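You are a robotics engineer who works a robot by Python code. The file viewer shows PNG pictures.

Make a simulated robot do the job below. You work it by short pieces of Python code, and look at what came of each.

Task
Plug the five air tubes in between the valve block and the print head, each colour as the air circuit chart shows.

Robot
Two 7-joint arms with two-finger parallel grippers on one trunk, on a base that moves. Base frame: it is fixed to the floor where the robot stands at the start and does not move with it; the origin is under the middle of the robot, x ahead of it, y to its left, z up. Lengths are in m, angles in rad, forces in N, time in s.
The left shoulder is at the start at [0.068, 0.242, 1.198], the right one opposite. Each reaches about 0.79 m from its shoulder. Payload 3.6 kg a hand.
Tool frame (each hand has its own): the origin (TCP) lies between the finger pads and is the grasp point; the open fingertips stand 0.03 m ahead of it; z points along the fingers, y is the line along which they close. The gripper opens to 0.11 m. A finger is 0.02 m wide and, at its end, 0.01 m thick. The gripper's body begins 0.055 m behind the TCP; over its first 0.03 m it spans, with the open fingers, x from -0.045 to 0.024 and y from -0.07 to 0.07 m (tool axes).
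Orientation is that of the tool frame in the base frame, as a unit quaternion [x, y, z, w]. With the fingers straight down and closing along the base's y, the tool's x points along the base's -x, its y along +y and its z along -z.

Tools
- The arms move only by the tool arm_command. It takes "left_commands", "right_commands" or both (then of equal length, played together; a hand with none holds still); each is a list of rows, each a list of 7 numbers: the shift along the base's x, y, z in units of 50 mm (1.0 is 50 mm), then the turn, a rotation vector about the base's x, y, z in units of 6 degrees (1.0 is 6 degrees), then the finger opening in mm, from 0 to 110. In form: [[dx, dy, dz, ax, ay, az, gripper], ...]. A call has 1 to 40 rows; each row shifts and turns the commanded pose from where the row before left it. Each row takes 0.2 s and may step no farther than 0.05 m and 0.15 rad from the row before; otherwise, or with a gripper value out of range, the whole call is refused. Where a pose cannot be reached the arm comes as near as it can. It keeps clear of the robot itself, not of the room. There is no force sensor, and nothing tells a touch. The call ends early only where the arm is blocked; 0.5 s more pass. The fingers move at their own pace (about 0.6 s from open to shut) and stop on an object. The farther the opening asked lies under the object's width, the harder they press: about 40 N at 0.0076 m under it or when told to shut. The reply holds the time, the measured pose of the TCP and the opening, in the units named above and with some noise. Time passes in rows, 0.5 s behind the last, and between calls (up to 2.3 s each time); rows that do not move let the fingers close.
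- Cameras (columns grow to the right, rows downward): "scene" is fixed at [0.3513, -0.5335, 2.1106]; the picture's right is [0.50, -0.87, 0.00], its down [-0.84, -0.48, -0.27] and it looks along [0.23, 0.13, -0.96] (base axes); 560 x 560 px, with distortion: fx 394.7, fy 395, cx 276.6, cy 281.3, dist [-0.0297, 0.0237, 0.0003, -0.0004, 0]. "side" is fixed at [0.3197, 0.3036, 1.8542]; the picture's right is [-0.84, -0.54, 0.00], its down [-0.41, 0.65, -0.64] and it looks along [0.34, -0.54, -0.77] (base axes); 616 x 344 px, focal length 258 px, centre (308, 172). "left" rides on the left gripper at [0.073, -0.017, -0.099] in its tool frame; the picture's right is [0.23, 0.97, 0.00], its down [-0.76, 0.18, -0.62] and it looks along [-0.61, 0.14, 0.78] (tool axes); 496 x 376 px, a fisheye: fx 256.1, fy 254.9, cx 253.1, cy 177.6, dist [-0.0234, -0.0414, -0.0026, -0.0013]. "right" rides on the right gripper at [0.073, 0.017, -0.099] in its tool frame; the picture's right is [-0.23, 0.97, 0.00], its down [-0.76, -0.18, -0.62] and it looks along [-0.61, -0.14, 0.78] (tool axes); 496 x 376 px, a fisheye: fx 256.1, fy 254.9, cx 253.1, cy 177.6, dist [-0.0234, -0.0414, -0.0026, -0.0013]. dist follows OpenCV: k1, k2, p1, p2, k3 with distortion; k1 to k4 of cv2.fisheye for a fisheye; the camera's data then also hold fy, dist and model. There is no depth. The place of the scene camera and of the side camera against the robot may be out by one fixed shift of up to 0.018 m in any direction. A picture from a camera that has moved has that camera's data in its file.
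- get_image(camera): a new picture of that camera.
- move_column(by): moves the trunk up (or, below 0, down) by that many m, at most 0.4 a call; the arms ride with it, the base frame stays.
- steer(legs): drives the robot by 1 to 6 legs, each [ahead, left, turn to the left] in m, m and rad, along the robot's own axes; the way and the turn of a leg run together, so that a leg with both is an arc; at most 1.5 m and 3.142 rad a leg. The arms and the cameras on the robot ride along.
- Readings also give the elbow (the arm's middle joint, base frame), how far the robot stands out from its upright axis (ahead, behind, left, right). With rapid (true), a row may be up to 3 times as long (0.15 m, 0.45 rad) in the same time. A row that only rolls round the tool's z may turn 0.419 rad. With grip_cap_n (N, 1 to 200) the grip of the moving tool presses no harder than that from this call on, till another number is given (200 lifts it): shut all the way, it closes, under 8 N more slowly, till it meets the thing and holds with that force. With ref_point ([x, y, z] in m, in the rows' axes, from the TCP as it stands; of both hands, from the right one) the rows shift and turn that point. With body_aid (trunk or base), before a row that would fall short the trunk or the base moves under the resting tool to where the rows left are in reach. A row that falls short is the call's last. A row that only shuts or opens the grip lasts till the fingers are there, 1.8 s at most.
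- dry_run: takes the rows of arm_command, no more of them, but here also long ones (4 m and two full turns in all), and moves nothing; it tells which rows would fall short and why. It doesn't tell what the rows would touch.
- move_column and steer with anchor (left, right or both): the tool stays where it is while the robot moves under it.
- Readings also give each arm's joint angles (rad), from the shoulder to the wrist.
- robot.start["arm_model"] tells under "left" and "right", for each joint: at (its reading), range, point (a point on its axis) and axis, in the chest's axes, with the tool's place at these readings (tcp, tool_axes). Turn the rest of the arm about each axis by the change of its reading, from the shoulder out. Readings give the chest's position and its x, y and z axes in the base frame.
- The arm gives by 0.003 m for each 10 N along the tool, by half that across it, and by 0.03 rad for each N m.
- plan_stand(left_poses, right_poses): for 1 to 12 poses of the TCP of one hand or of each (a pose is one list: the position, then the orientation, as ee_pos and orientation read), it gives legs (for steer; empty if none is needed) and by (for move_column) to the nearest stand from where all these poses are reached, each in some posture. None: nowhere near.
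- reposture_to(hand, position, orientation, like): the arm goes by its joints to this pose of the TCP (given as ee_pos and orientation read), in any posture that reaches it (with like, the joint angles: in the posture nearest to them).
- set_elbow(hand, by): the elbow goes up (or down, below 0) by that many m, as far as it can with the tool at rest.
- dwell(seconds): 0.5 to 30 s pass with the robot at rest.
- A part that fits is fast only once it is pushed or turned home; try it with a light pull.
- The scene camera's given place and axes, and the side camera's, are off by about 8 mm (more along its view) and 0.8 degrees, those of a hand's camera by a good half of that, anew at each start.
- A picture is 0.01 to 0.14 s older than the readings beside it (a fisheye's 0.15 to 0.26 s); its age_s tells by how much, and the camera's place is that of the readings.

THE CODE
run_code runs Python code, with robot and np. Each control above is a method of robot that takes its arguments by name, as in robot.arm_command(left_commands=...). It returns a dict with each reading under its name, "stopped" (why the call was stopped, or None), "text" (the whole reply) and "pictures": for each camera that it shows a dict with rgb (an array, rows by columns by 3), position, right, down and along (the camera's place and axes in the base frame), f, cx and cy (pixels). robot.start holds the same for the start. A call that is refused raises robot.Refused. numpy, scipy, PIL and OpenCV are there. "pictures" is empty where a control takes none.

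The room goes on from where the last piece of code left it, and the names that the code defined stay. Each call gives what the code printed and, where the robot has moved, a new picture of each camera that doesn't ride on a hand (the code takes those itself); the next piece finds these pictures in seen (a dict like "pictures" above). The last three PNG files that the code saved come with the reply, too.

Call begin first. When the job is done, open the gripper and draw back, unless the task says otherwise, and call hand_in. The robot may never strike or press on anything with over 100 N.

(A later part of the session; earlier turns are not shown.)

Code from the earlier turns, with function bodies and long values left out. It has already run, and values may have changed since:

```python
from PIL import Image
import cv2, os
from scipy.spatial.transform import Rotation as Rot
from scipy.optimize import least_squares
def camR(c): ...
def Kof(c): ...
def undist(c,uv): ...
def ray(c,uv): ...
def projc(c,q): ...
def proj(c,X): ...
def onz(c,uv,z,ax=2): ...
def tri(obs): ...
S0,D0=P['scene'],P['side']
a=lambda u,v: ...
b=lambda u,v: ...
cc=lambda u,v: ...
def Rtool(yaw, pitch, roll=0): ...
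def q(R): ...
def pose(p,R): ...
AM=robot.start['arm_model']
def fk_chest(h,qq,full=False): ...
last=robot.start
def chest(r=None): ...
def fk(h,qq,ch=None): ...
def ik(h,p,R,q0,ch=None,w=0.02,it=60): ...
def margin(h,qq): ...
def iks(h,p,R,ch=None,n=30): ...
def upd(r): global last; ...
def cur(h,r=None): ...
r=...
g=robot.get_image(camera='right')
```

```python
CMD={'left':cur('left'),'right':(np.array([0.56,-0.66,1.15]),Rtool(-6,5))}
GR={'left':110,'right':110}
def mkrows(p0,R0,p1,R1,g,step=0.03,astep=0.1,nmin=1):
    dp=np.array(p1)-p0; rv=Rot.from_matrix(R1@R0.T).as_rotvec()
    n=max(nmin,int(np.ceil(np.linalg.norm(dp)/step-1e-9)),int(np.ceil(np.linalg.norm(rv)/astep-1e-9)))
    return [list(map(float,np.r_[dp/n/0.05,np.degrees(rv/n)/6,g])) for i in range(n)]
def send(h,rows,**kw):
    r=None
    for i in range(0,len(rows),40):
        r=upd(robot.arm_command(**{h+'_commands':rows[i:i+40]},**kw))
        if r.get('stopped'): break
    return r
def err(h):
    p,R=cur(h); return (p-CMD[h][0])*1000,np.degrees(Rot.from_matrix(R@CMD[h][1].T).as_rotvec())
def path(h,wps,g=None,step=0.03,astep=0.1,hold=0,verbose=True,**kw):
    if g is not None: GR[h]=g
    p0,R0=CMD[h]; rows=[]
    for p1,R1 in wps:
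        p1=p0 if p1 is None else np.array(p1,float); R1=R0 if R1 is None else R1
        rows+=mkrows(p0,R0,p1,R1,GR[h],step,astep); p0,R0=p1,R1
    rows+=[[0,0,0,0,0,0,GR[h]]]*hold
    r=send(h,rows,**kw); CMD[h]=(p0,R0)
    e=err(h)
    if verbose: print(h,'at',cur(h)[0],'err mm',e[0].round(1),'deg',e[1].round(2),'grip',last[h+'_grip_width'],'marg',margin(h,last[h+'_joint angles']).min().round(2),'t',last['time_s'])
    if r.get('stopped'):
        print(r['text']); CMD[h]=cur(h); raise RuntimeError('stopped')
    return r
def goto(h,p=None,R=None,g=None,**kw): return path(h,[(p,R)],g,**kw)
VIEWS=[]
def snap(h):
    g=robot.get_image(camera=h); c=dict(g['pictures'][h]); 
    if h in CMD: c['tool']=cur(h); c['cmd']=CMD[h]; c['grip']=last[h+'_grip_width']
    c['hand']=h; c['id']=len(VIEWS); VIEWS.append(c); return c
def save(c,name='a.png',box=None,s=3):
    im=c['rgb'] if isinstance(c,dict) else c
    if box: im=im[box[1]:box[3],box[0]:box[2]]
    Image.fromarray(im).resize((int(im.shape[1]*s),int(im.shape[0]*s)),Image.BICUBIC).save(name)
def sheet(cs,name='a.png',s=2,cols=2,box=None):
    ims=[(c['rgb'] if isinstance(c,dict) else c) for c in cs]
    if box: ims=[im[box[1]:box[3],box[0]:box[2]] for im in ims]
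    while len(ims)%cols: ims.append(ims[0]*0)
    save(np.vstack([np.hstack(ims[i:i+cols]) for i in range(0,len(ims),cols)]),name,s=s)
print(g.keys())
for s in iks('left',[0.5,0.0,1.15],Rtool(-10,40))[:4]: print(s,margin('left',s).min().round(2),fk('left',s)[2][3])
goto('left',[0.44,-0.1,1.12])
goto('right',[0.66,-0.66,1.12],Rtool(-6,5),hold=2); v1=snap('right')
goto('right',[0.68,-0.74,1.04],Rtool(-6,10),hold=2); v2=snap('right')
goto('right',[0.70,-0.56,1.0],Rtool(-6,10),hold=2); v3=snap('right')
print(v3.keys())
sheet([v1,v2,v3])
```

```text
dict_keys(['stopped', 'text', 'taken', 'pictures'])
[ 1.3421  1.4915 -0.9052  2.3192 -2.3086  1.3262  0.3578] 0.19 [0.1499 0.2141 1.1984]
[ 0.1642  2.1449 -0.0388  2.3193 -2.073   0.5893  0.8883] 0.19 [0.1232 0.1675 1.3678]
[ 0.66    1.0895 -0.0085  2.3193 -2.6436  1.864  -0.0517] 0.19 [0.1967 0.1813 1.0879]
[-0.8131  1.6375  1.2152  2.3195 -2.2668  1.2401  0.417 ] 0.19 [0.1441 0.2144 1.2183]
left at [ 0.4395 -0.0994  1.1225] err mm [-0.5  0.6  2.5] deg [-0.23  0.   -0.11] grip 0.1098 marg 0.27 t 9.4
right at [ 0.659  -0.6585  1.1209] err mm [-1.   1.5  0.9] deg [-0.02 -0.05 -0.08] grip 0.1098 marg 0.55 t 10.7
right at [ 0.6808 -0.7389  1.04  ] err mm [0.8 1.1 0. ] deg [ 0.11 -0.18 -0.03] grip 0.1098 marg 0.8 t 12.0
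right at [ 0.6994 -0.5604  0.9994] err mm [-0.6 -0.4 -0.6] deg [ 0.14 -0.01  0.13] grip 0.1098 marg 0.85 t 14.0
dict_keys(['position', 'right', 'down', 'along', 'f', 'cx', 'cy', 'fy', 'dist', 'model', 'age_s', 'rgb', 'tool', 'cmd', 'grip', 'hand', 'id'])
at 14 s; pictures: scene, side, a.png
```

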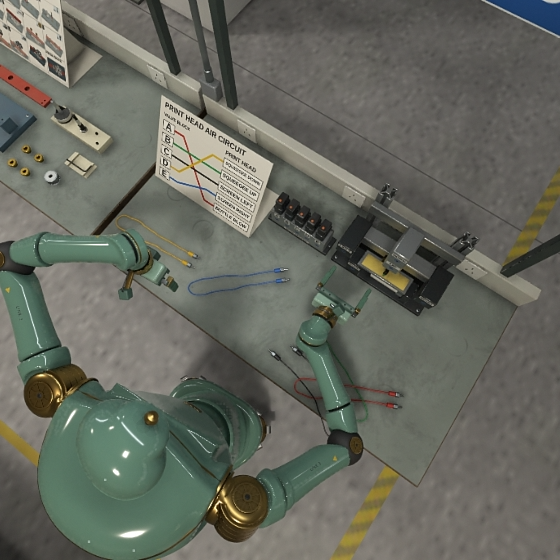

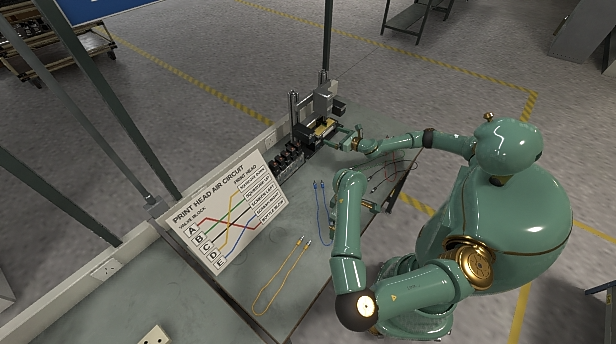

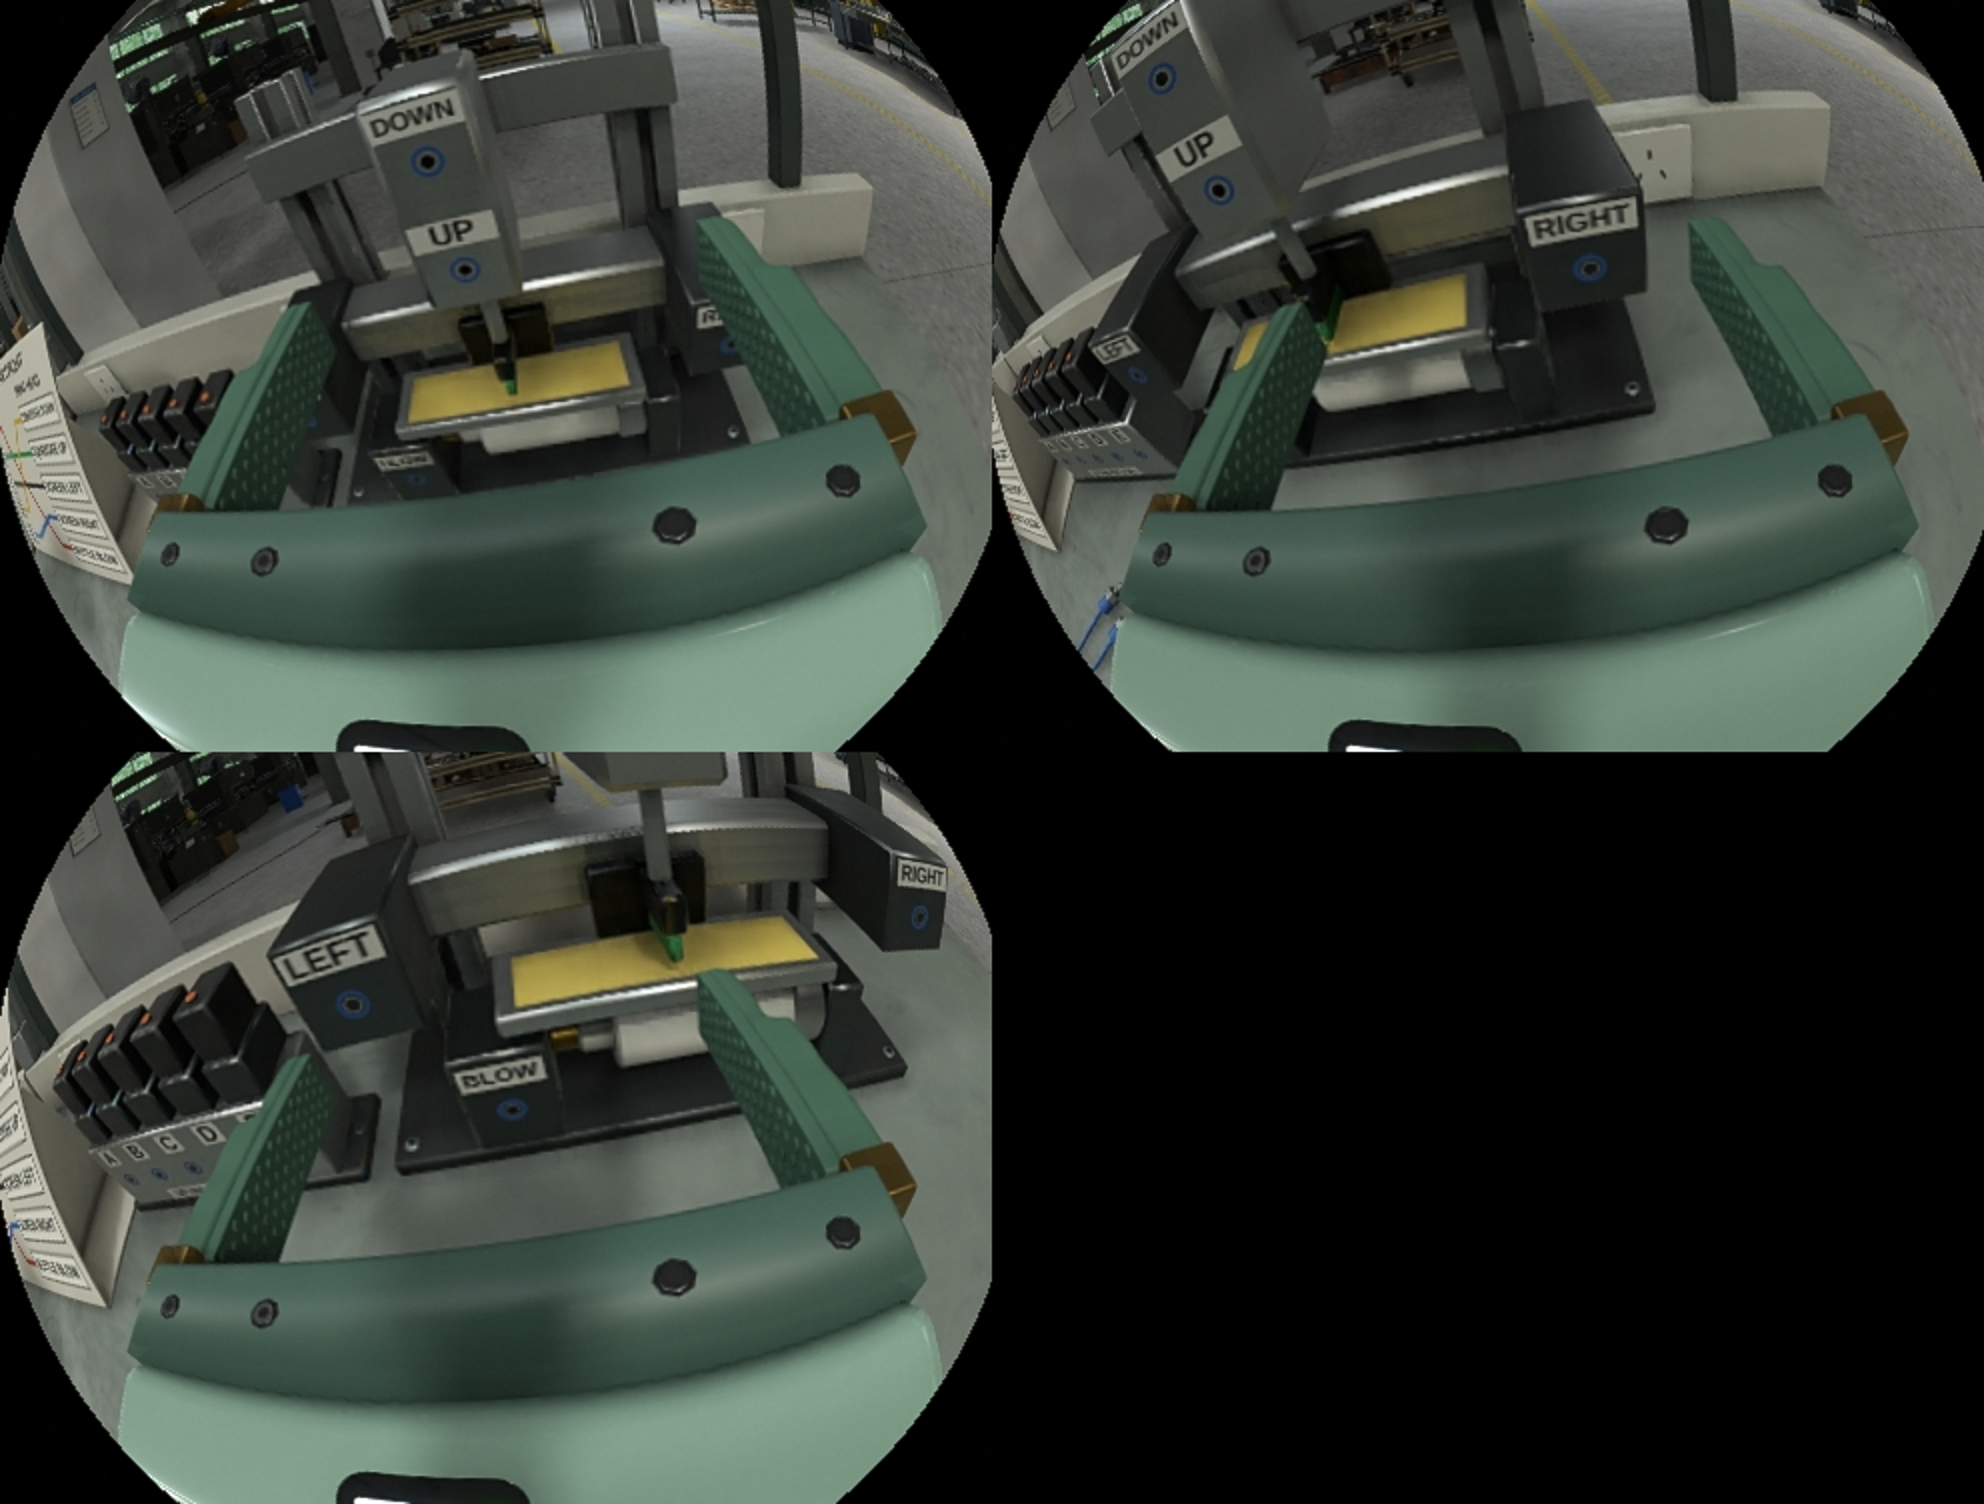

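```python
for i in range(3):
    c=snap('right'); print(c['position'],c['right'],c['along'],c['age_s'])
print(repr(c['position'].tolist()))
h=lambda u,v:(u/2-.5,v/2-.5)
PT={}
PT['DOWN']=tri([(v1,h(427,161)),(v2,h(1161-992,78))])[0]
PT['UP']=tri([(v1,h(465,269)),(v2,h(1218-992,190))])[0]
PT['RIGHT']=tri([(v3,h(920,916-752)),(v2,h(1589-992,268))])[0]
PT['LEFT']=tri([(v3,h(353,1004-752)),(v2,h(1137-992,374))])[0]
PT['BLOW']=tri([(v3,h(512,1109-752)),(v1,h(416,480))])[0]
print(PT)
goto('right',[0.70,-0.42,0.99],Rtool(5,12),hold=2); v4=snap('right')
goto('right',[0.70,-0.34,0.98],Rtool(15,15),hold=2); v5=snap('right')
print(last['right_elbow'],last['right_joint angles'])
sheet([v4,v5])
```

```text
[ 0.6138 -0.5691  1.0893] [-0.1429 -0.9639 -0.2247] [ 0.6765  0.0705 -0.733 ] 0.245
[ 0.6138 -0.5691  1.0893] [-0.1429 -0.9639 -0.2247] [ 0.6765  0.0705 -0.733 ] 0.245
[ 0.6138 -0.5691  1.0893] [-0.1429 -0.9639 -0.2247] [ 0.6765  0.0705 -0.733 ] 0.245
[0.6138, -0.5691, 1.0893]
{'DOWN': array([ 0.7832, -0.6388,  1.1283]), 'UP': array([ 0.7821, -0.6396,  1.0682]), 'RIGHT': array([ 0.7638, -0.7783,  0.9849]), 'LEFT': array([ 0.7952, -0.5029,  0.9815]), 'BLOW': array([ 0.7833, -0.5535,  0.9047])}
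right at [ 0.6989 -0.4208  0.9906] err mm [-1.1 -0.8  0.6] deg [-0.04 -0.22 -0.02] grip 0.1098 marg 0.79 t 15.8
right at [ 0.7012 -0.3403  0.9801] err mm [ 1.2 -0.3  0.1] deg [-0.06 -0.09  0.01] grip 0.1098 marg 0.65 t 17.1
[0.363, -0.6331, 1.0378] [1.129, 0.25, -1.274, 1.408, 0.068, -0.986, -1.588]
at 17 s; pictures: scene, side, a.png
```

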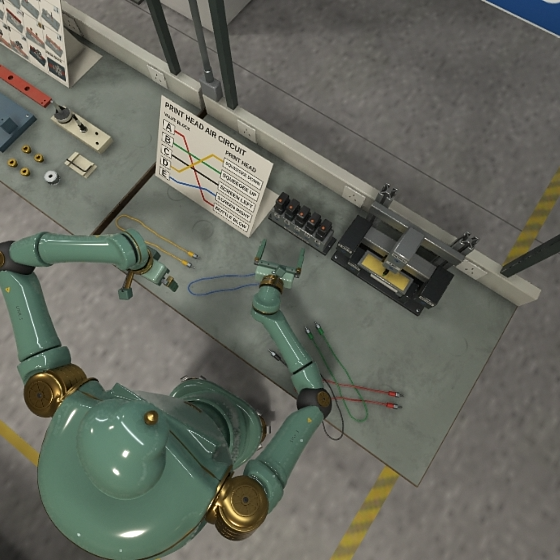

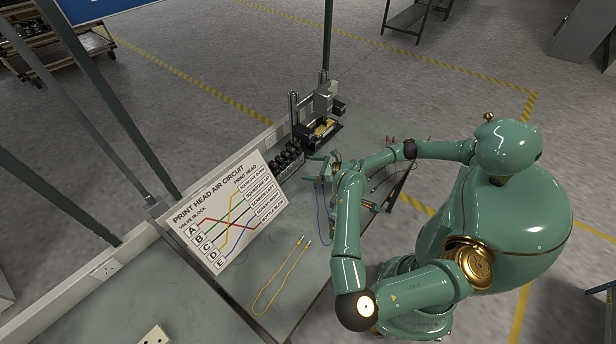

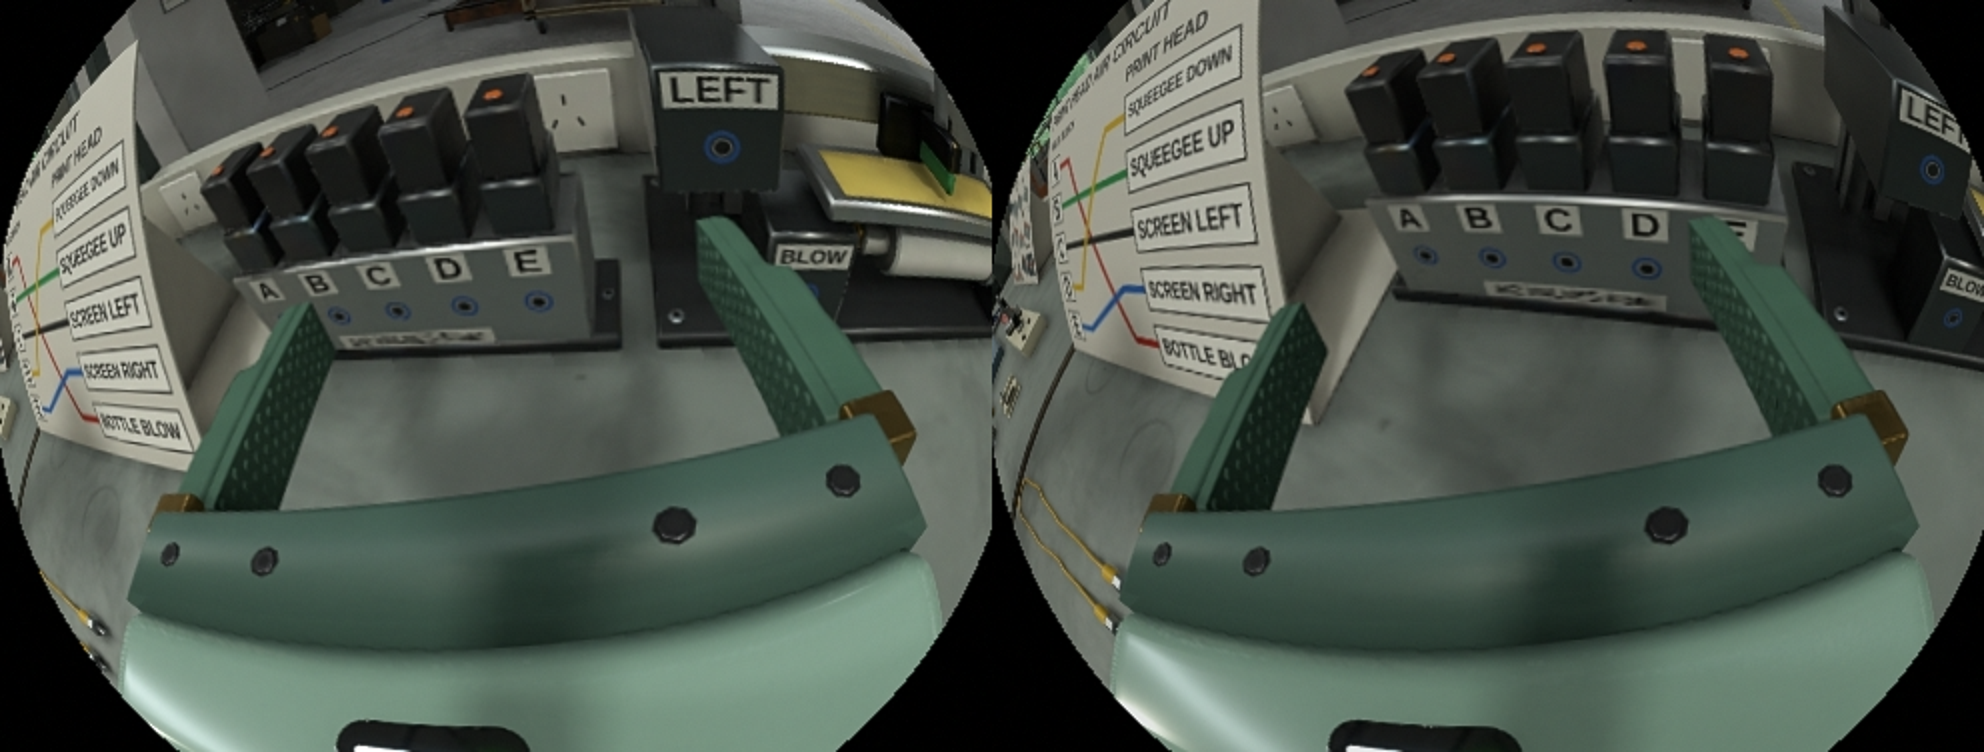

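```python
for c in VIEWS:
    for k in ['tool','cmd']:
        p,R=c[k]; print(c['id'],k,(R.T@(c['position']-p)*1000).round(2),np.degrees(Rot.from_matrix(R.T@camR(c)).as_rotvec()).round(2),end=' | ')
    print()
PT['B']=tri([(v4,h(339,315)),(v5,h(1492-992,258))])[0]
PT['C']=tri([(v4,h(398,311)),(v5,h(1567-992,262))])[0]
PT['D']=tri([(v4,h(464,306)),(v5,h(1647-992,268))])[0]
PT['A']=2*PT['B']-PT['C']; PT['E']=2*PT['D']-PT['C']
print(PT)
save(v4,box=(130,50,400,190),s=6)
```

```text
0 tool [ 73.    16.63 -99.23] [-27.44 -34.53  98.74] | 0 cmd [  73.72   15.08 -100.54] [-27.46 -34.42  98.77] | 
1 tool [ 71.88  16.59 -98.43] [-27.51 -34.57  98.76] | 1 cmd [ 71.68  15.57 -97.97] [-27.34 -34.49  98.92] | 
2 tool [ 73.94  17.19 -98.6 ] [-27.57 -34.28  98.81] | 2 cmd [ 73.22  18.06 -99.  ] [-27.44 -34.45  98.87] | 
3 tool [ 73.94  17.19 -98.6 ] [-27.57 -34.28  98.81] | 3 cmd [ 73.22  18.06 -99.  ] [-27.44 -34.45  98.87] | 
4 tool [ 73.94  17.19 -98.6 ] [-27.57 -34.28  98.81] | 4 cmd [ 73.22  18.06 -99.  ] [-27.44 -34.45  98.87] | 
5 tool [ 73.94  17.19 -98.6 ] [-27.57 -34.28  98.81] | 5 cmd [ 73.22  18.06 -99.  ] [-27.44 -34.45  98.87] | 
6 tool [ 72.67  18.23 -99.12] [-27.48 -34.47  98.74] | 6 cmd [  72.66   18.81 -100.66] [-27.33 -34.27  98.74] | 
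7 tool [ 72.79  17.79 -98.35] [-27.27 -34.59  98.82] | 7 cmd [ 73.08  18.26 -97.42] [-27.24 -34.5   98.75] | 
{'DOWN': array([ 0.7832, -0.6388,  1.1283]), 'UP': array([ 0.7821, -0.6396,  1.0682]), 'RIGHT': array([ 0.7638, -0.7783,  0.9849]), 'LEFT': array([ 0.7952, -0.5029,  0.9815]), 'BLOW': array([ 0.7833, -0.5535,  0.9047]), 'B': array([ 0.8151, -0.2955,  0.9005]), 'C': array([ 0.8115, -0.3349,  0.9   ]), 'D': array([ 0.8067, -0.3744,  0.901 ]), 'A': array([ 0.8186, -0.2561,  0.9011]), 'E': array([ 0.802 , -0.414 ,  0.9021])}
at 17 s; pictures: a.png
```

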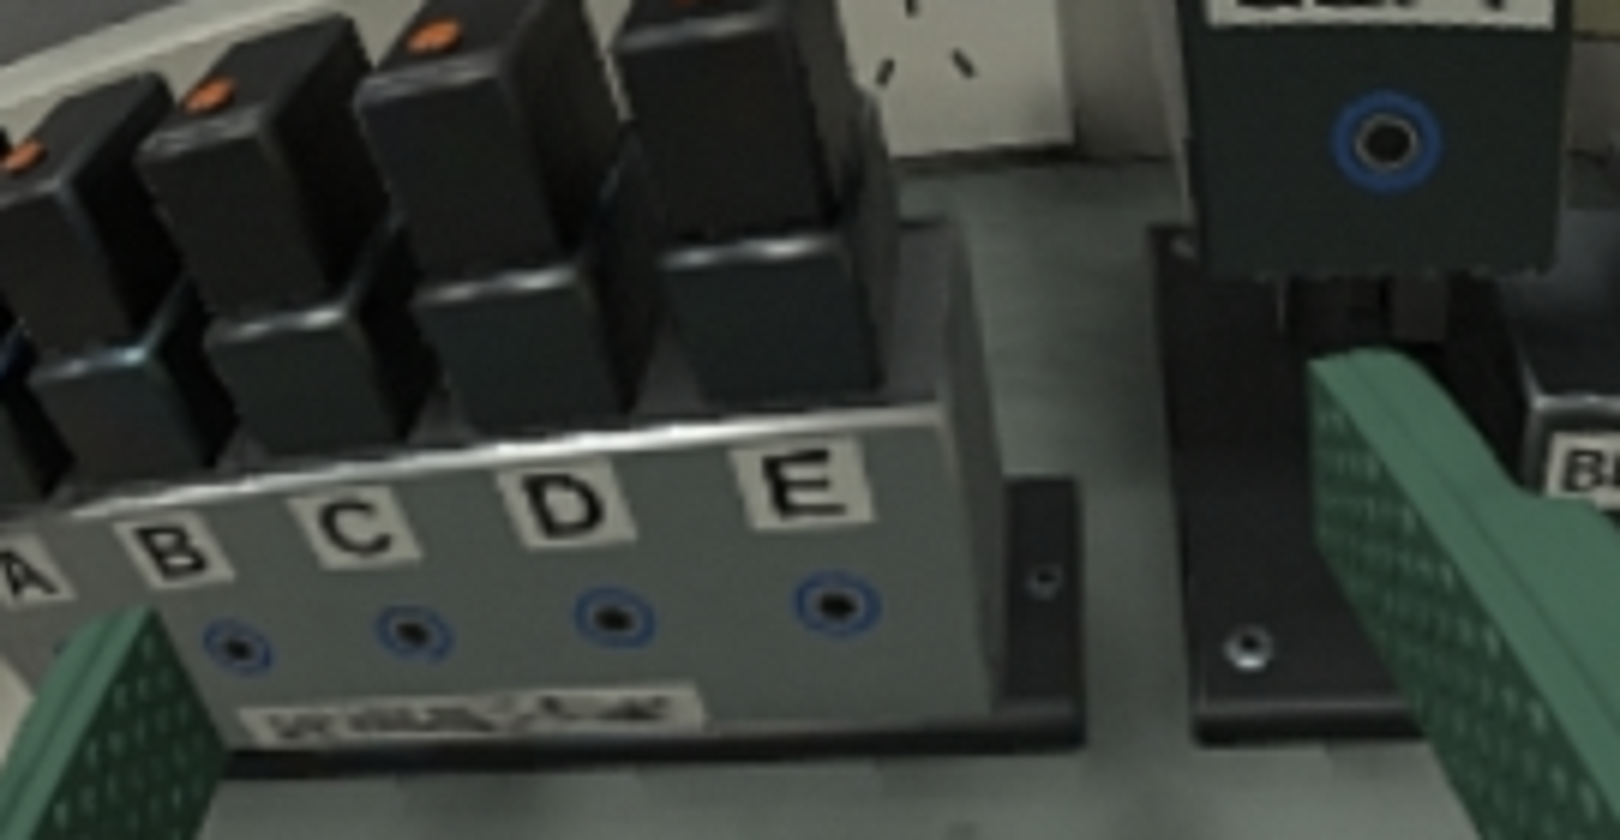

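```python
vs=[]
for p,R in [([0.73,-0.35,0.93],Rtool(0,15)),([0.72,-0.36,0.97],Rtool(-6,40)),([0.70,-0.38,0.98],Rtool(-15,30,25)),([0.70,-0.45,0.99],Rtool(20,25,-25))]:
    goto('right',p,R,hold=3); vs.append(snap('right'))
sheet(vs)
save(vs[0],'b.png',box=(130,50,400,190),s=6)
```

```text
right at [ 0.7299 -0.3502  0.9307] err mm [-0.1 -0.2  0.7] deg [0.09 0.11 0.07] grip 0.1098 marg 0.44 t 18.5
right at [ 0.7221 -0.3592  0.9703] err mm [2.1 0.8 0.3] deg [-0.11  0.01  0.  ] grip 0.1098 marg 0.37 t 20.3
right at [ 0.7002 -0.3792  0.9797] err mm [ 0.2  0.8 -0.3] deg [0.13 0.17 0.06] grip 0.1098 marg 0.5 t 22.2
right at [ 0.7004 -0.4513  0.99  ] err mm [ 0.4 -1.3  0. ] deg [-0.03 -0.01 -0.23] grip 0.1098 marg 0.91 t 25.1
at 25 s; pictures: scene, side, a.png, b.png
```

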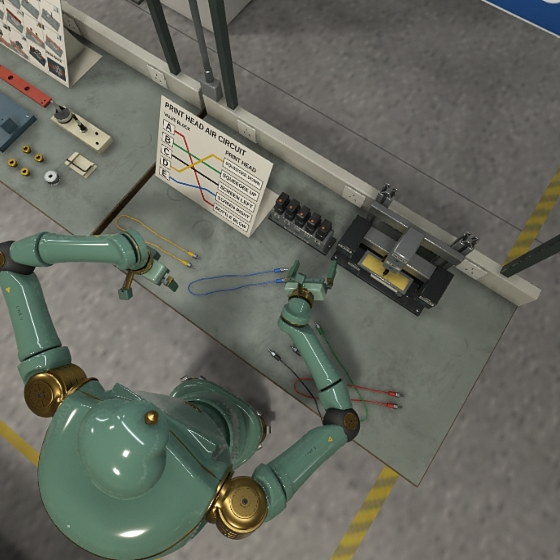

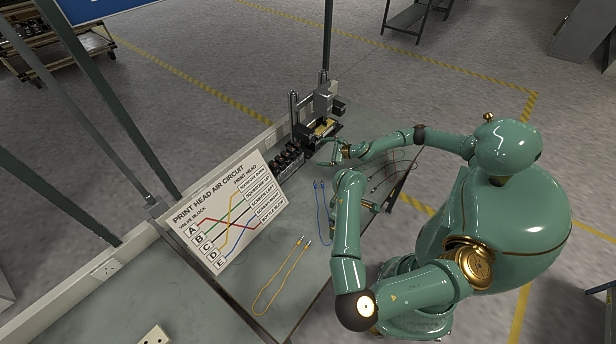

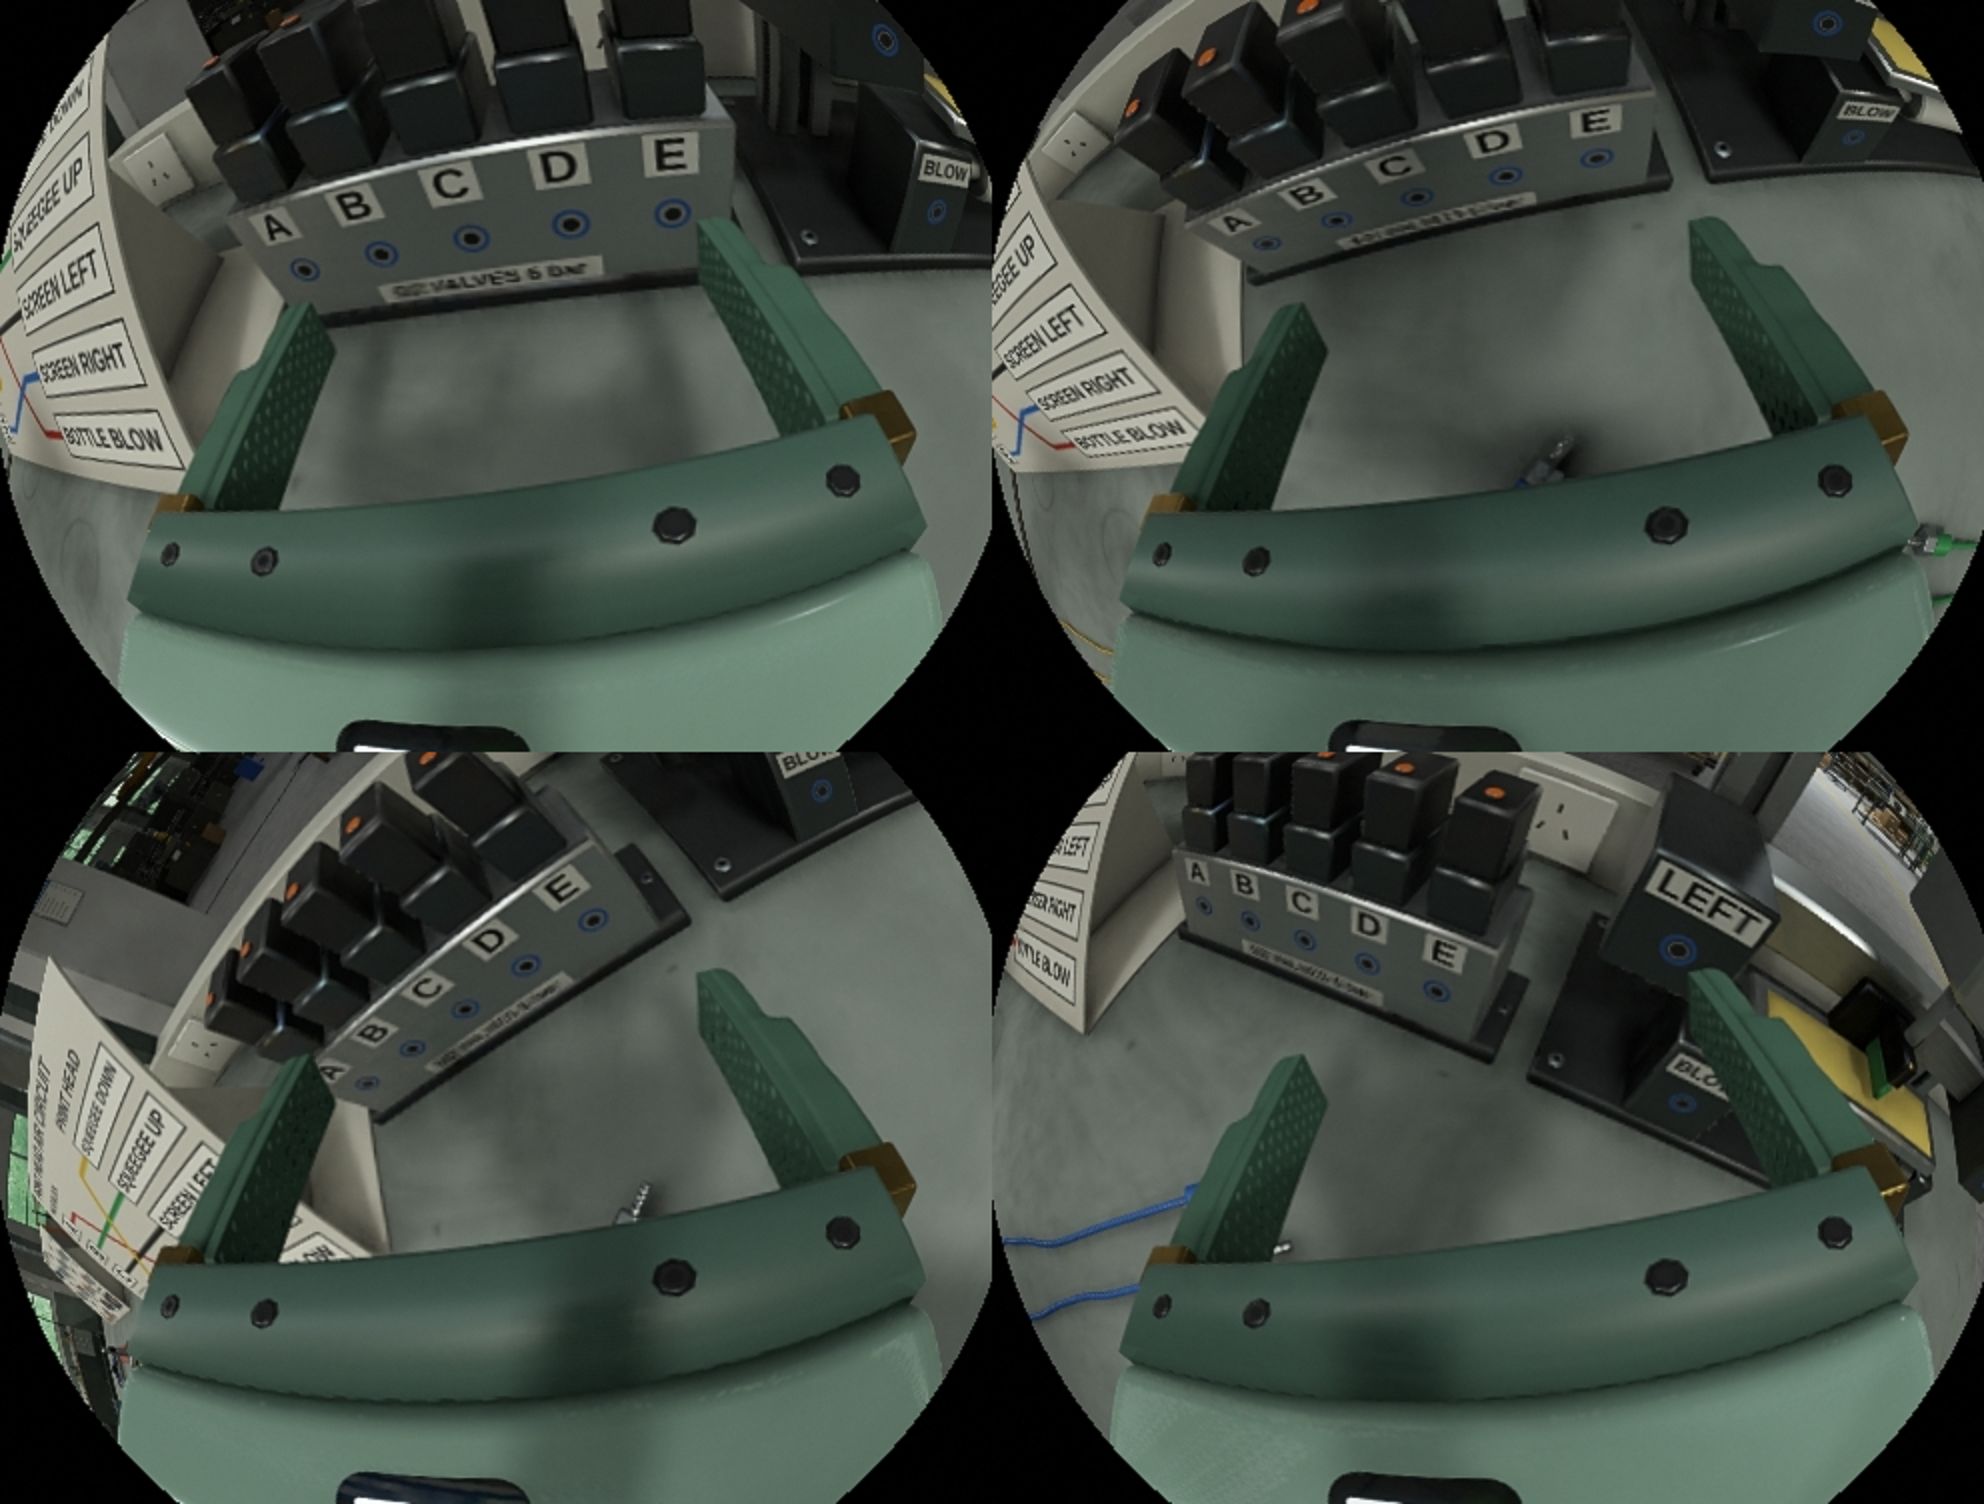

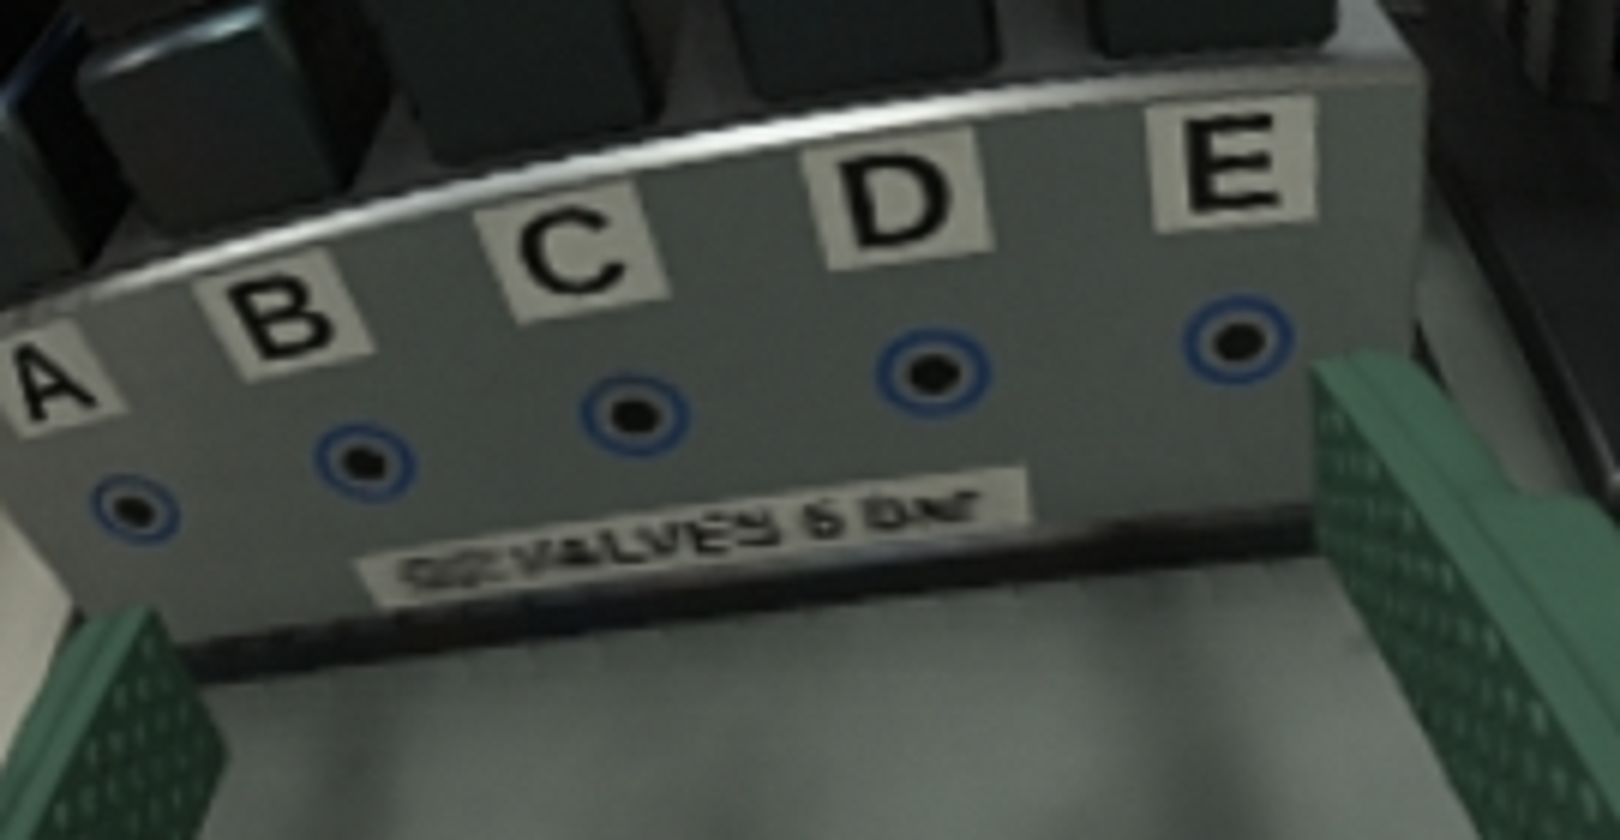

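```python
vs=[]
for p,R in [([0.70,-0.53,0.95],Rtool(-6,20)),([0.68,-0.60,1.05],Rtool(-25,15,25)),([0.70,-0.64,1.09],Rtool(-6,5,0)),([0.68,-0.70,1.10],Rtool(15,10,-25)),([0.69,-0.77,0.99],Rtool(-6,20,0)),([0.66,-0.66,1.02],Rtool(-6,0,0))]:
    goto('right',p,R,hold=3); vs.append(snap('right'))
sheet(vs,s=1.3,cols=3)
YAW=-6.0
def frame(yaw):
    y=np.radians(yaw); return np.array([np.cos(y),np.sin(y),0]),np.array([-np.sin(y),np.cos(y),0]),np.array([0,0,1.])
def patch(c,X,e1,e2,half=0.016,res=0.00025):
    g=np.arange(-half,half+1e-9,res); U,V=np.meshgrid(g,g)
    W=X+U[...,None]*e1+V[...,None]*e2
    uv=proj(c,W.reshape(-1,3)).reshape(len(g),len(g),2).astype(np.float32)
    return cv2.remap(c['rgb'],uv[...,0],uv[...,1],cv2.INTER_CUBIC),g
n_,l_,u_=frame(YAW)
ims=[]
for k in 'ABCDE':
    ims.append(patch(VIEWS[8],PT[k],-l_,-u_)[0])
for k in ['BLOW','LEFT']: ims.append(patch(vs[0],PT[k],-l_,-u_)[0])
for k in ['UP','DOWN']: ims.append(patch(vs[2],PT[k],-l_,-u_)[0])
ims.append(patch(vs[4],PT['RIGHT'],-l_,-u_)[0])
sheet(ims,'b.png',cols=5,s=2)
```

```text
right at [ 0.6995 -0.5296  0.9497] err mm [-0.5  0.4 -0.3] deg [0.27 0.12 0.03] grip 0.1098 marg 0.93 t 27.2
right at [ 0.6809 -0.5999  1.0494] err mm [ 0.9  0.1 -0.6] deg [-0.1   0.13 -0.19] grip 0.1098 marg 0.72 t 29.1
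right at [ 0.7009 -0.6385  1.0911] err mm [0.9 1.5 1.1] deg [ 0.05 -0.05 -0.17] grip 0.1098 marg 0.74 t 31.0
right at [ 0.6806 -0.7026  1.1023] err mm [ 0.6 -2.6  2.3] deg [-0.05 -0.36 -0.26] grip 0.1098 marg 0.77 t 32.9
right at [ 0.69   -0.7693  0.9908] err mm [0.  0.7 0.8] deg [-0.07  0.24 -0.08] grip 0.1098 marg 0.96 t 35.0
right at [ 0.6589 -0.6597  1.0206] err mm [-1.1  0.3  0.6] deg [-0.08  0.09 -0.08] grip 0.1098 marg 0.7 t 36.5
at 37 s; pictures: scene, side, a.png, b.png
```

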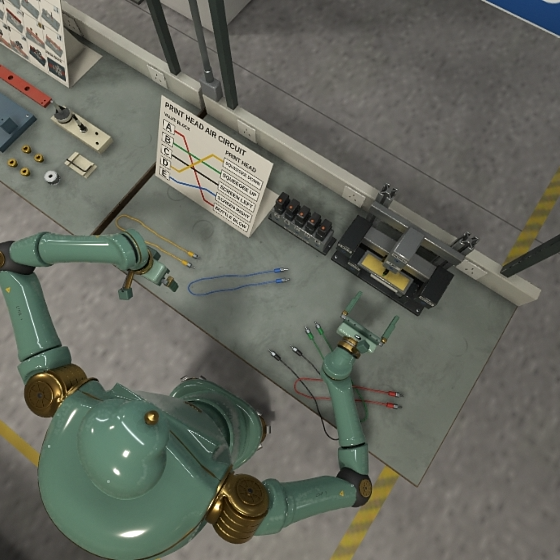

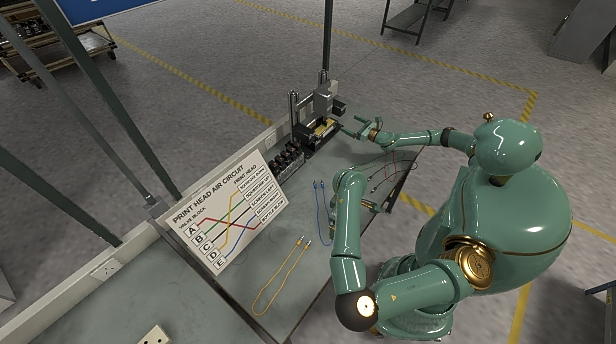

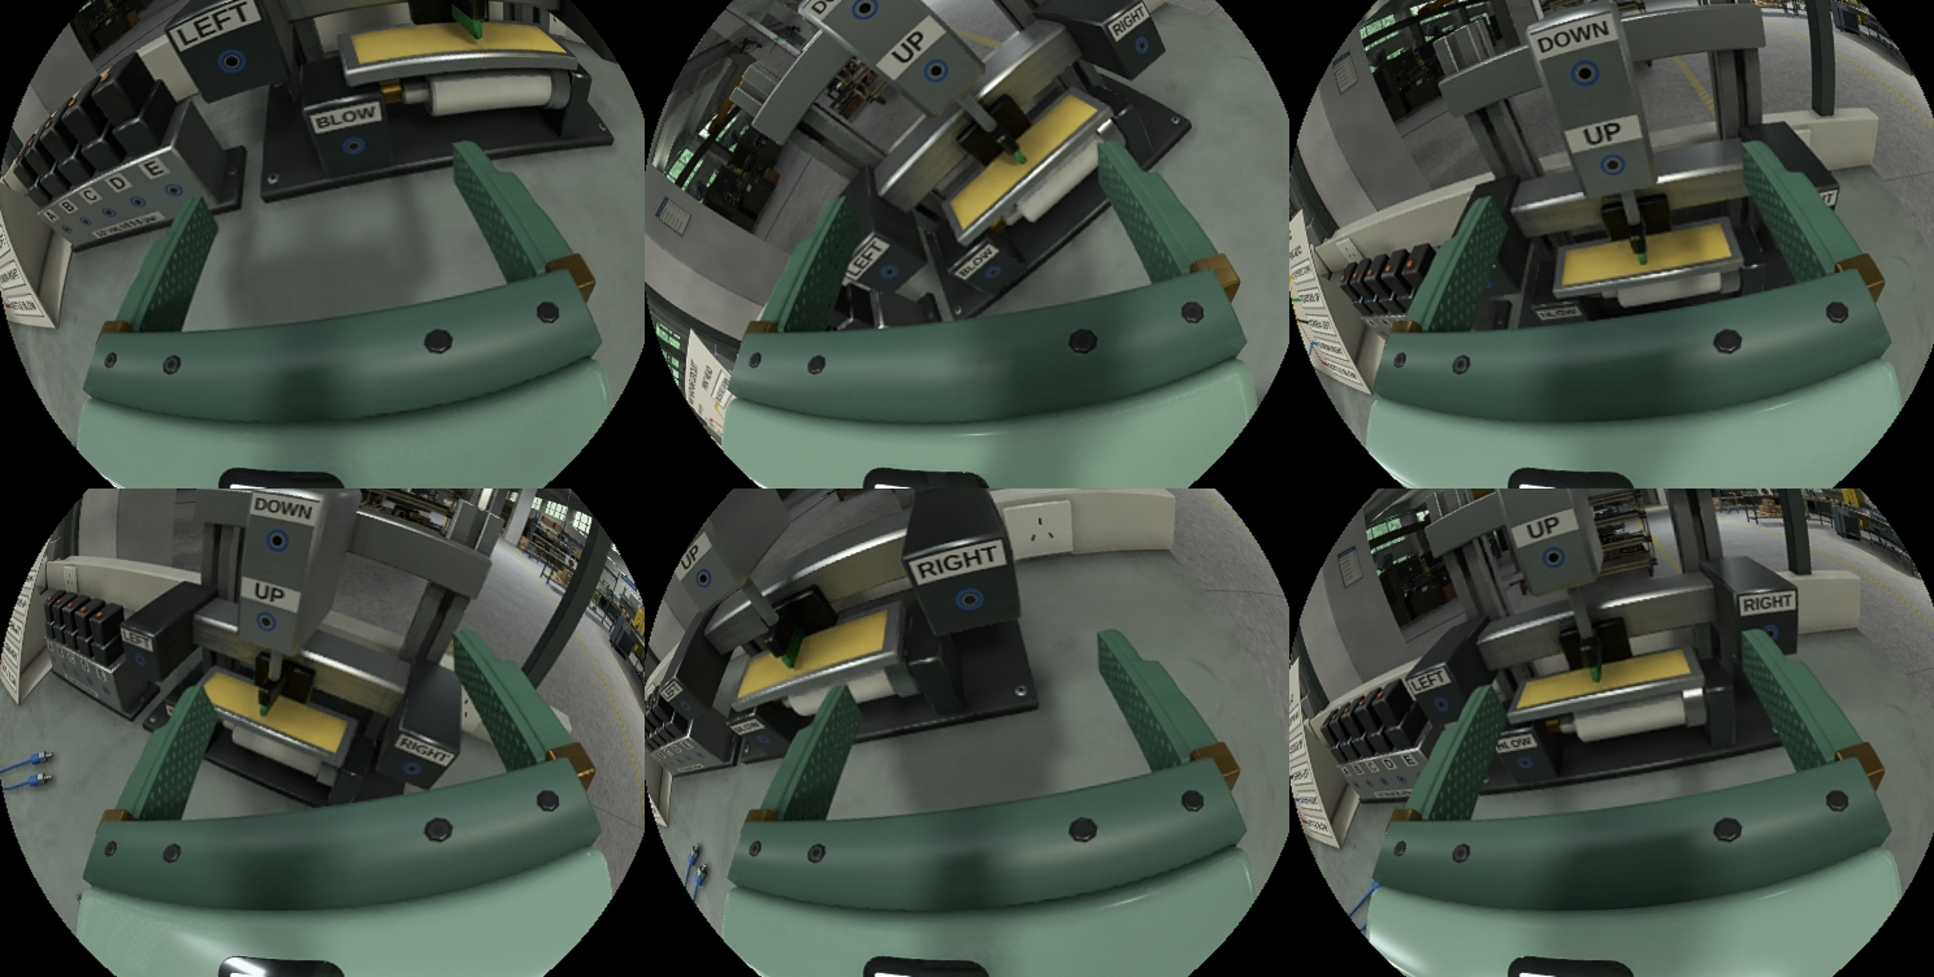

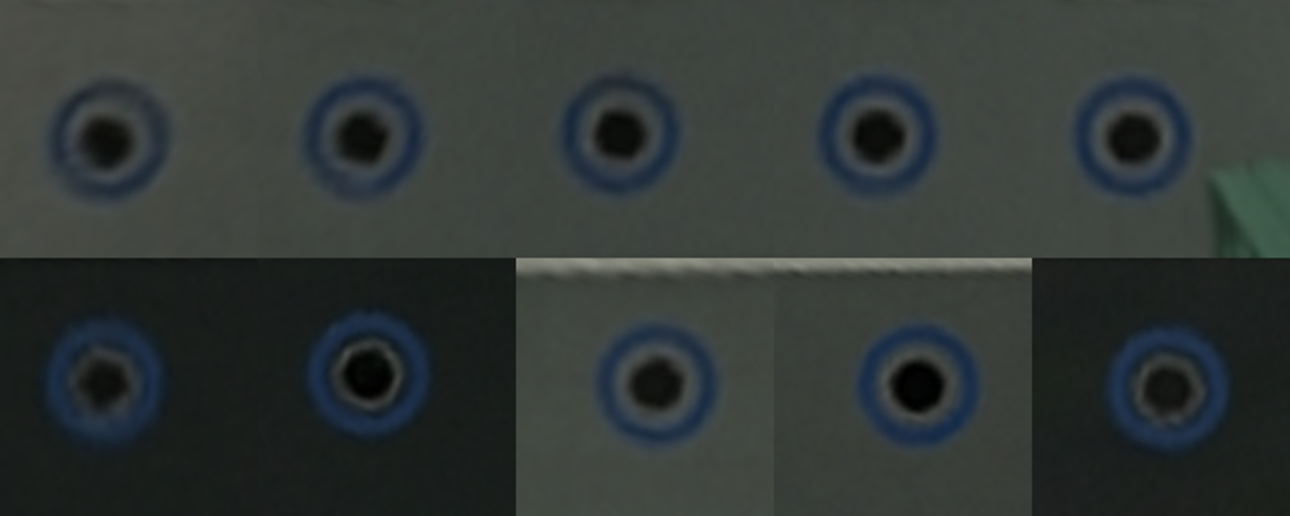

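```python
from scipy.ndimage import gaussian_filter
def ringfind(c,X,half=0.016,res=0.00025):
    n_,l_,u_=frame(YAW)
    uv=proj(c,X)
    if not(8<uv[0]<488 and 8<uv[1]<368): return None
    if ((X-c['position'])@c['along'])<0.02: return None
    im,g=patch(c,X,-l_,-u_,half,res); im=im.astype(np.float32)
    bl=im[...,2]-0.5*(im[...,0]+im[...,1])
    t=np.arange(-0.0095,0.0095+1e-9,res); rr=np.hypot(*np.meshgrid(t,t))
    T=gaussian_filter(((rr>0.005)&(rr<0.0075)).astype(np.float32),3)
    m=cv2.matchTemplate(bl,T,cv2.TM_CCOEFF_NORMED)
    j,i=np.unravel_index(m.argmax(),m.shape)
    if min(i,j)<1 or max(i,j)>m.shape[0]-2: return None
    di=0.5*(m[j,i-1]-m[j,i+1])/(m[j,i-1]-2*m[j,i]+m[j,i+1]); dj=0.5*(m[j-1,i]-m[j+1,i])/(m[j-1,i]-2*m[j,i]+m[j+1,i])
    o=(len(t)-1)/2
    a=g[0]+(i+di+o)*res; b=g[0]+(j+dj+o)*res
    W=X-a*l_-b*u_
    return proj(c,W),m[j,i],W
# nominal mounts
NOM={}
cs=[c for c in VIEWS if c['hand']=='right']
def nomR(h):
    s=1 if h=='right' else -1
    return np.array([[-0.23*s,0.97,0],[-0.76,-0.18*s,-0.62],[-0.61,-0.14*s,0.78]]).T
Rn=Rot.from_matrix([c['tool'][1].T@camR(c) for c in cs]).mean().as_matrix()
pn=np.mean([c['tool'][1].T@(c['position']-c['tool'][0]) for c in cs],0)
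print(Rn.T,pn)
def orth(R):
    U,_,V=np.linalg.svd(R); return U@V
HE={'right':np.zeros(6),'left':np.zeros(6)}
def fix(c,x=None):
    x=HE[c['hand']] if x is None else x
    R0=orth(camR(c)); R=R0@Rot.from_rotvec(x[3:6]).as_matrix()
    d=dict(c); d['position']=c['position']+R0@x[:3]; d['right'],d['down'],d['along']=R.T
    return d
def collect(cs,th=0.8):
    O=[]
    for c in cs:
        cf=fix(c)
        for k,X in PT.items():
            f=ringfind(cf,X)
            if f and f[1]>th and np.linalg.norm(X-c['position'])<0.3: O.append((c,k,f[0],f[1]))
    return O
names=list(PT)
def BA(O):
    def res(x):
        cf={}
        out=[]
        for c,k,uv,s in O:
            if c['id'] not in cf: cf[c['id']]=fix(c,x[:6])
            out.append(proj(cf[c['id']],x[6+3*names.index(k):9+3*names.index(k)])-uv)
        return np.concatenate(out)
    x0=np.r_[HE['right'],np.concatenate([PT[k] for k in names])]
    s=least_squares(res,x0,loss='soft_l1',f_scale=0.3,x_scale=0.001)
    HE['right']=s.x[:6]
    for i,k in enumerate(names): PT[k]=s.x[6+3*i:9+3*i]
    r=res(s.x).reshape(-1,2); print('n',len(O),'rms',np.sqrt((r**2).mean()),'HE',s.x[:3]*1000,np.degrees(s.x[3:6]))
    print('sd',np.sqrt(np.diag(np.linalg.inv(s.jac.T@s.jac)))[:9]*1000*np.sqrt((r**2).mean()))
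    return r
cs=[c for c in cs if c['id'] not in (3,4,5)]
for it in range(2):
    O=collect(cs); r=BA(O)
for k in names: print(k,PT[k],sum(o[1]==k for o in O))
for c in cs:
    idx=[i for i,o in enumerate(O) if o[0] is c]
    if idx: print(c['id'],len(idx),r[idx].mean(0).round(2),np.abs(r[idx]).max().round(2))
```

```text
[[-0.2271  0.9739 -0.0012]
 [-0.7618 -0.1784 -0.6228]
 [-0.6067 -0.1406  0.7824]] [ 0.0736  0.0169 -0.0987]
n 55 rms 0.716580231762646 HE [ 2.9996 -3.8638  4.1686] [-0.3301 -0.3728  0.1702]
sd [1.7482 1.5403 1.0254 5.5426 6.2129 3.2458 1.8609 0.9389 1.1366]
n 57 rms 0.7045845199137489 HE [ 3.1734 -4.1063  4.029 ] [-0.3432 -0.392   0.1446]
sd [1.5906 1.4595 0.9591 5.0554 5.5528 2.9794 3.5763 1.0926 1.5002]
DOWN [ 0.7876 -0.6419  1.1273] 4
UP [ 0.785  -0.6431  1.0673] 7
RIGHT [ 0.7704 -0.7815  0.9805] 5
LEFT [ 0.8005 -0.5037  0.9799] 8
BLOW [ 0.7964 -0.5545  0.8936] 7
B [ 0.823  -0.294   0.8953] 4
C [ 0.8189 -0.3341  0.8953] 6
D [ 0.8139 -0.3743  0.8965] 7
A [ 0.8271 -0.2538  0.8948] 3
E [ 0.81   -0.4141  0.8964] 6
0 2 [ 0.68 -0.06] 1.25
1 3 [-0.12 -0.39] 0.87
2 3 [-0.76 -0.57] 1.62
6 4 [-0.63  0.13] 1.38
7 6 [-0.04 -0.4 ] 0.55
8 7 [ 1.15 -0.11] 1.35
9 7 [-0.16 -0.05] 0.6
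10 5 [0.34 0.88] 1.02
11 5 [-0.56  0.03] 1.31
12 4 [ 1.23 -0.01] 1.65
13 3 [-0.28 -0.57] 1.41
14 2 [-1.19  1.01] 2.15
15 3 [1.2 1. ] 1.75
16 2 [-0.14 -0.15] 0.37
17 1 [-0.26  1.27] 1.27
at 37 s; pictures: none, as the robot has not moved
```

```python
vs=[]
for p,R in [([0.56,-0.72,1.02],Rtool(0,50)),([0.46,-0.70,0.98],Rtool(20,60)),([0.50,-0.58,0.95],Rtool(50,55)),([0.54,-0.56,0.91],Rtool(55,50))]:
    goto('right',p,R,hold=3); vs.append(snap('right'))
print(last['right_joint angles'],last['right_elbow'])
sheet(vs)
```

```text
right at [ 0.5614 -0.7201  1.0201] err mm [ 1.4 -0.1  0.1] deg [-0.22  0.01 -0.08] grip 0.1098 marg 0.49 t 39.0
right at [ 0.4593 -0.6998  0.9796] err mm [-0.7  0.2 -0.4] deg [-0.16  0.06  0.12] grip 0.1098 marg 0.28 t 40.5
right at [ 0.5005 -0.5783  0.9524] err mm [0.5 1.7 2.4] deg [-0.32 -0.02 -0.27] grip 0.1098 marg 0.14 t 42.4
right at [ 0.5207 -0.5665  0.9295] err mm [-19.3  -6.5  19.5] deg [-2.19  1.29 -2.56] grip 0.1098 marg -0.01 t 43.4
[0.967, 1.103, -1.056, 1.984, 1.587, -1.047, -3.009] [0.2285, -0.8459, 1.0999]
at 43 s; pictures: scene, side, a.png
```

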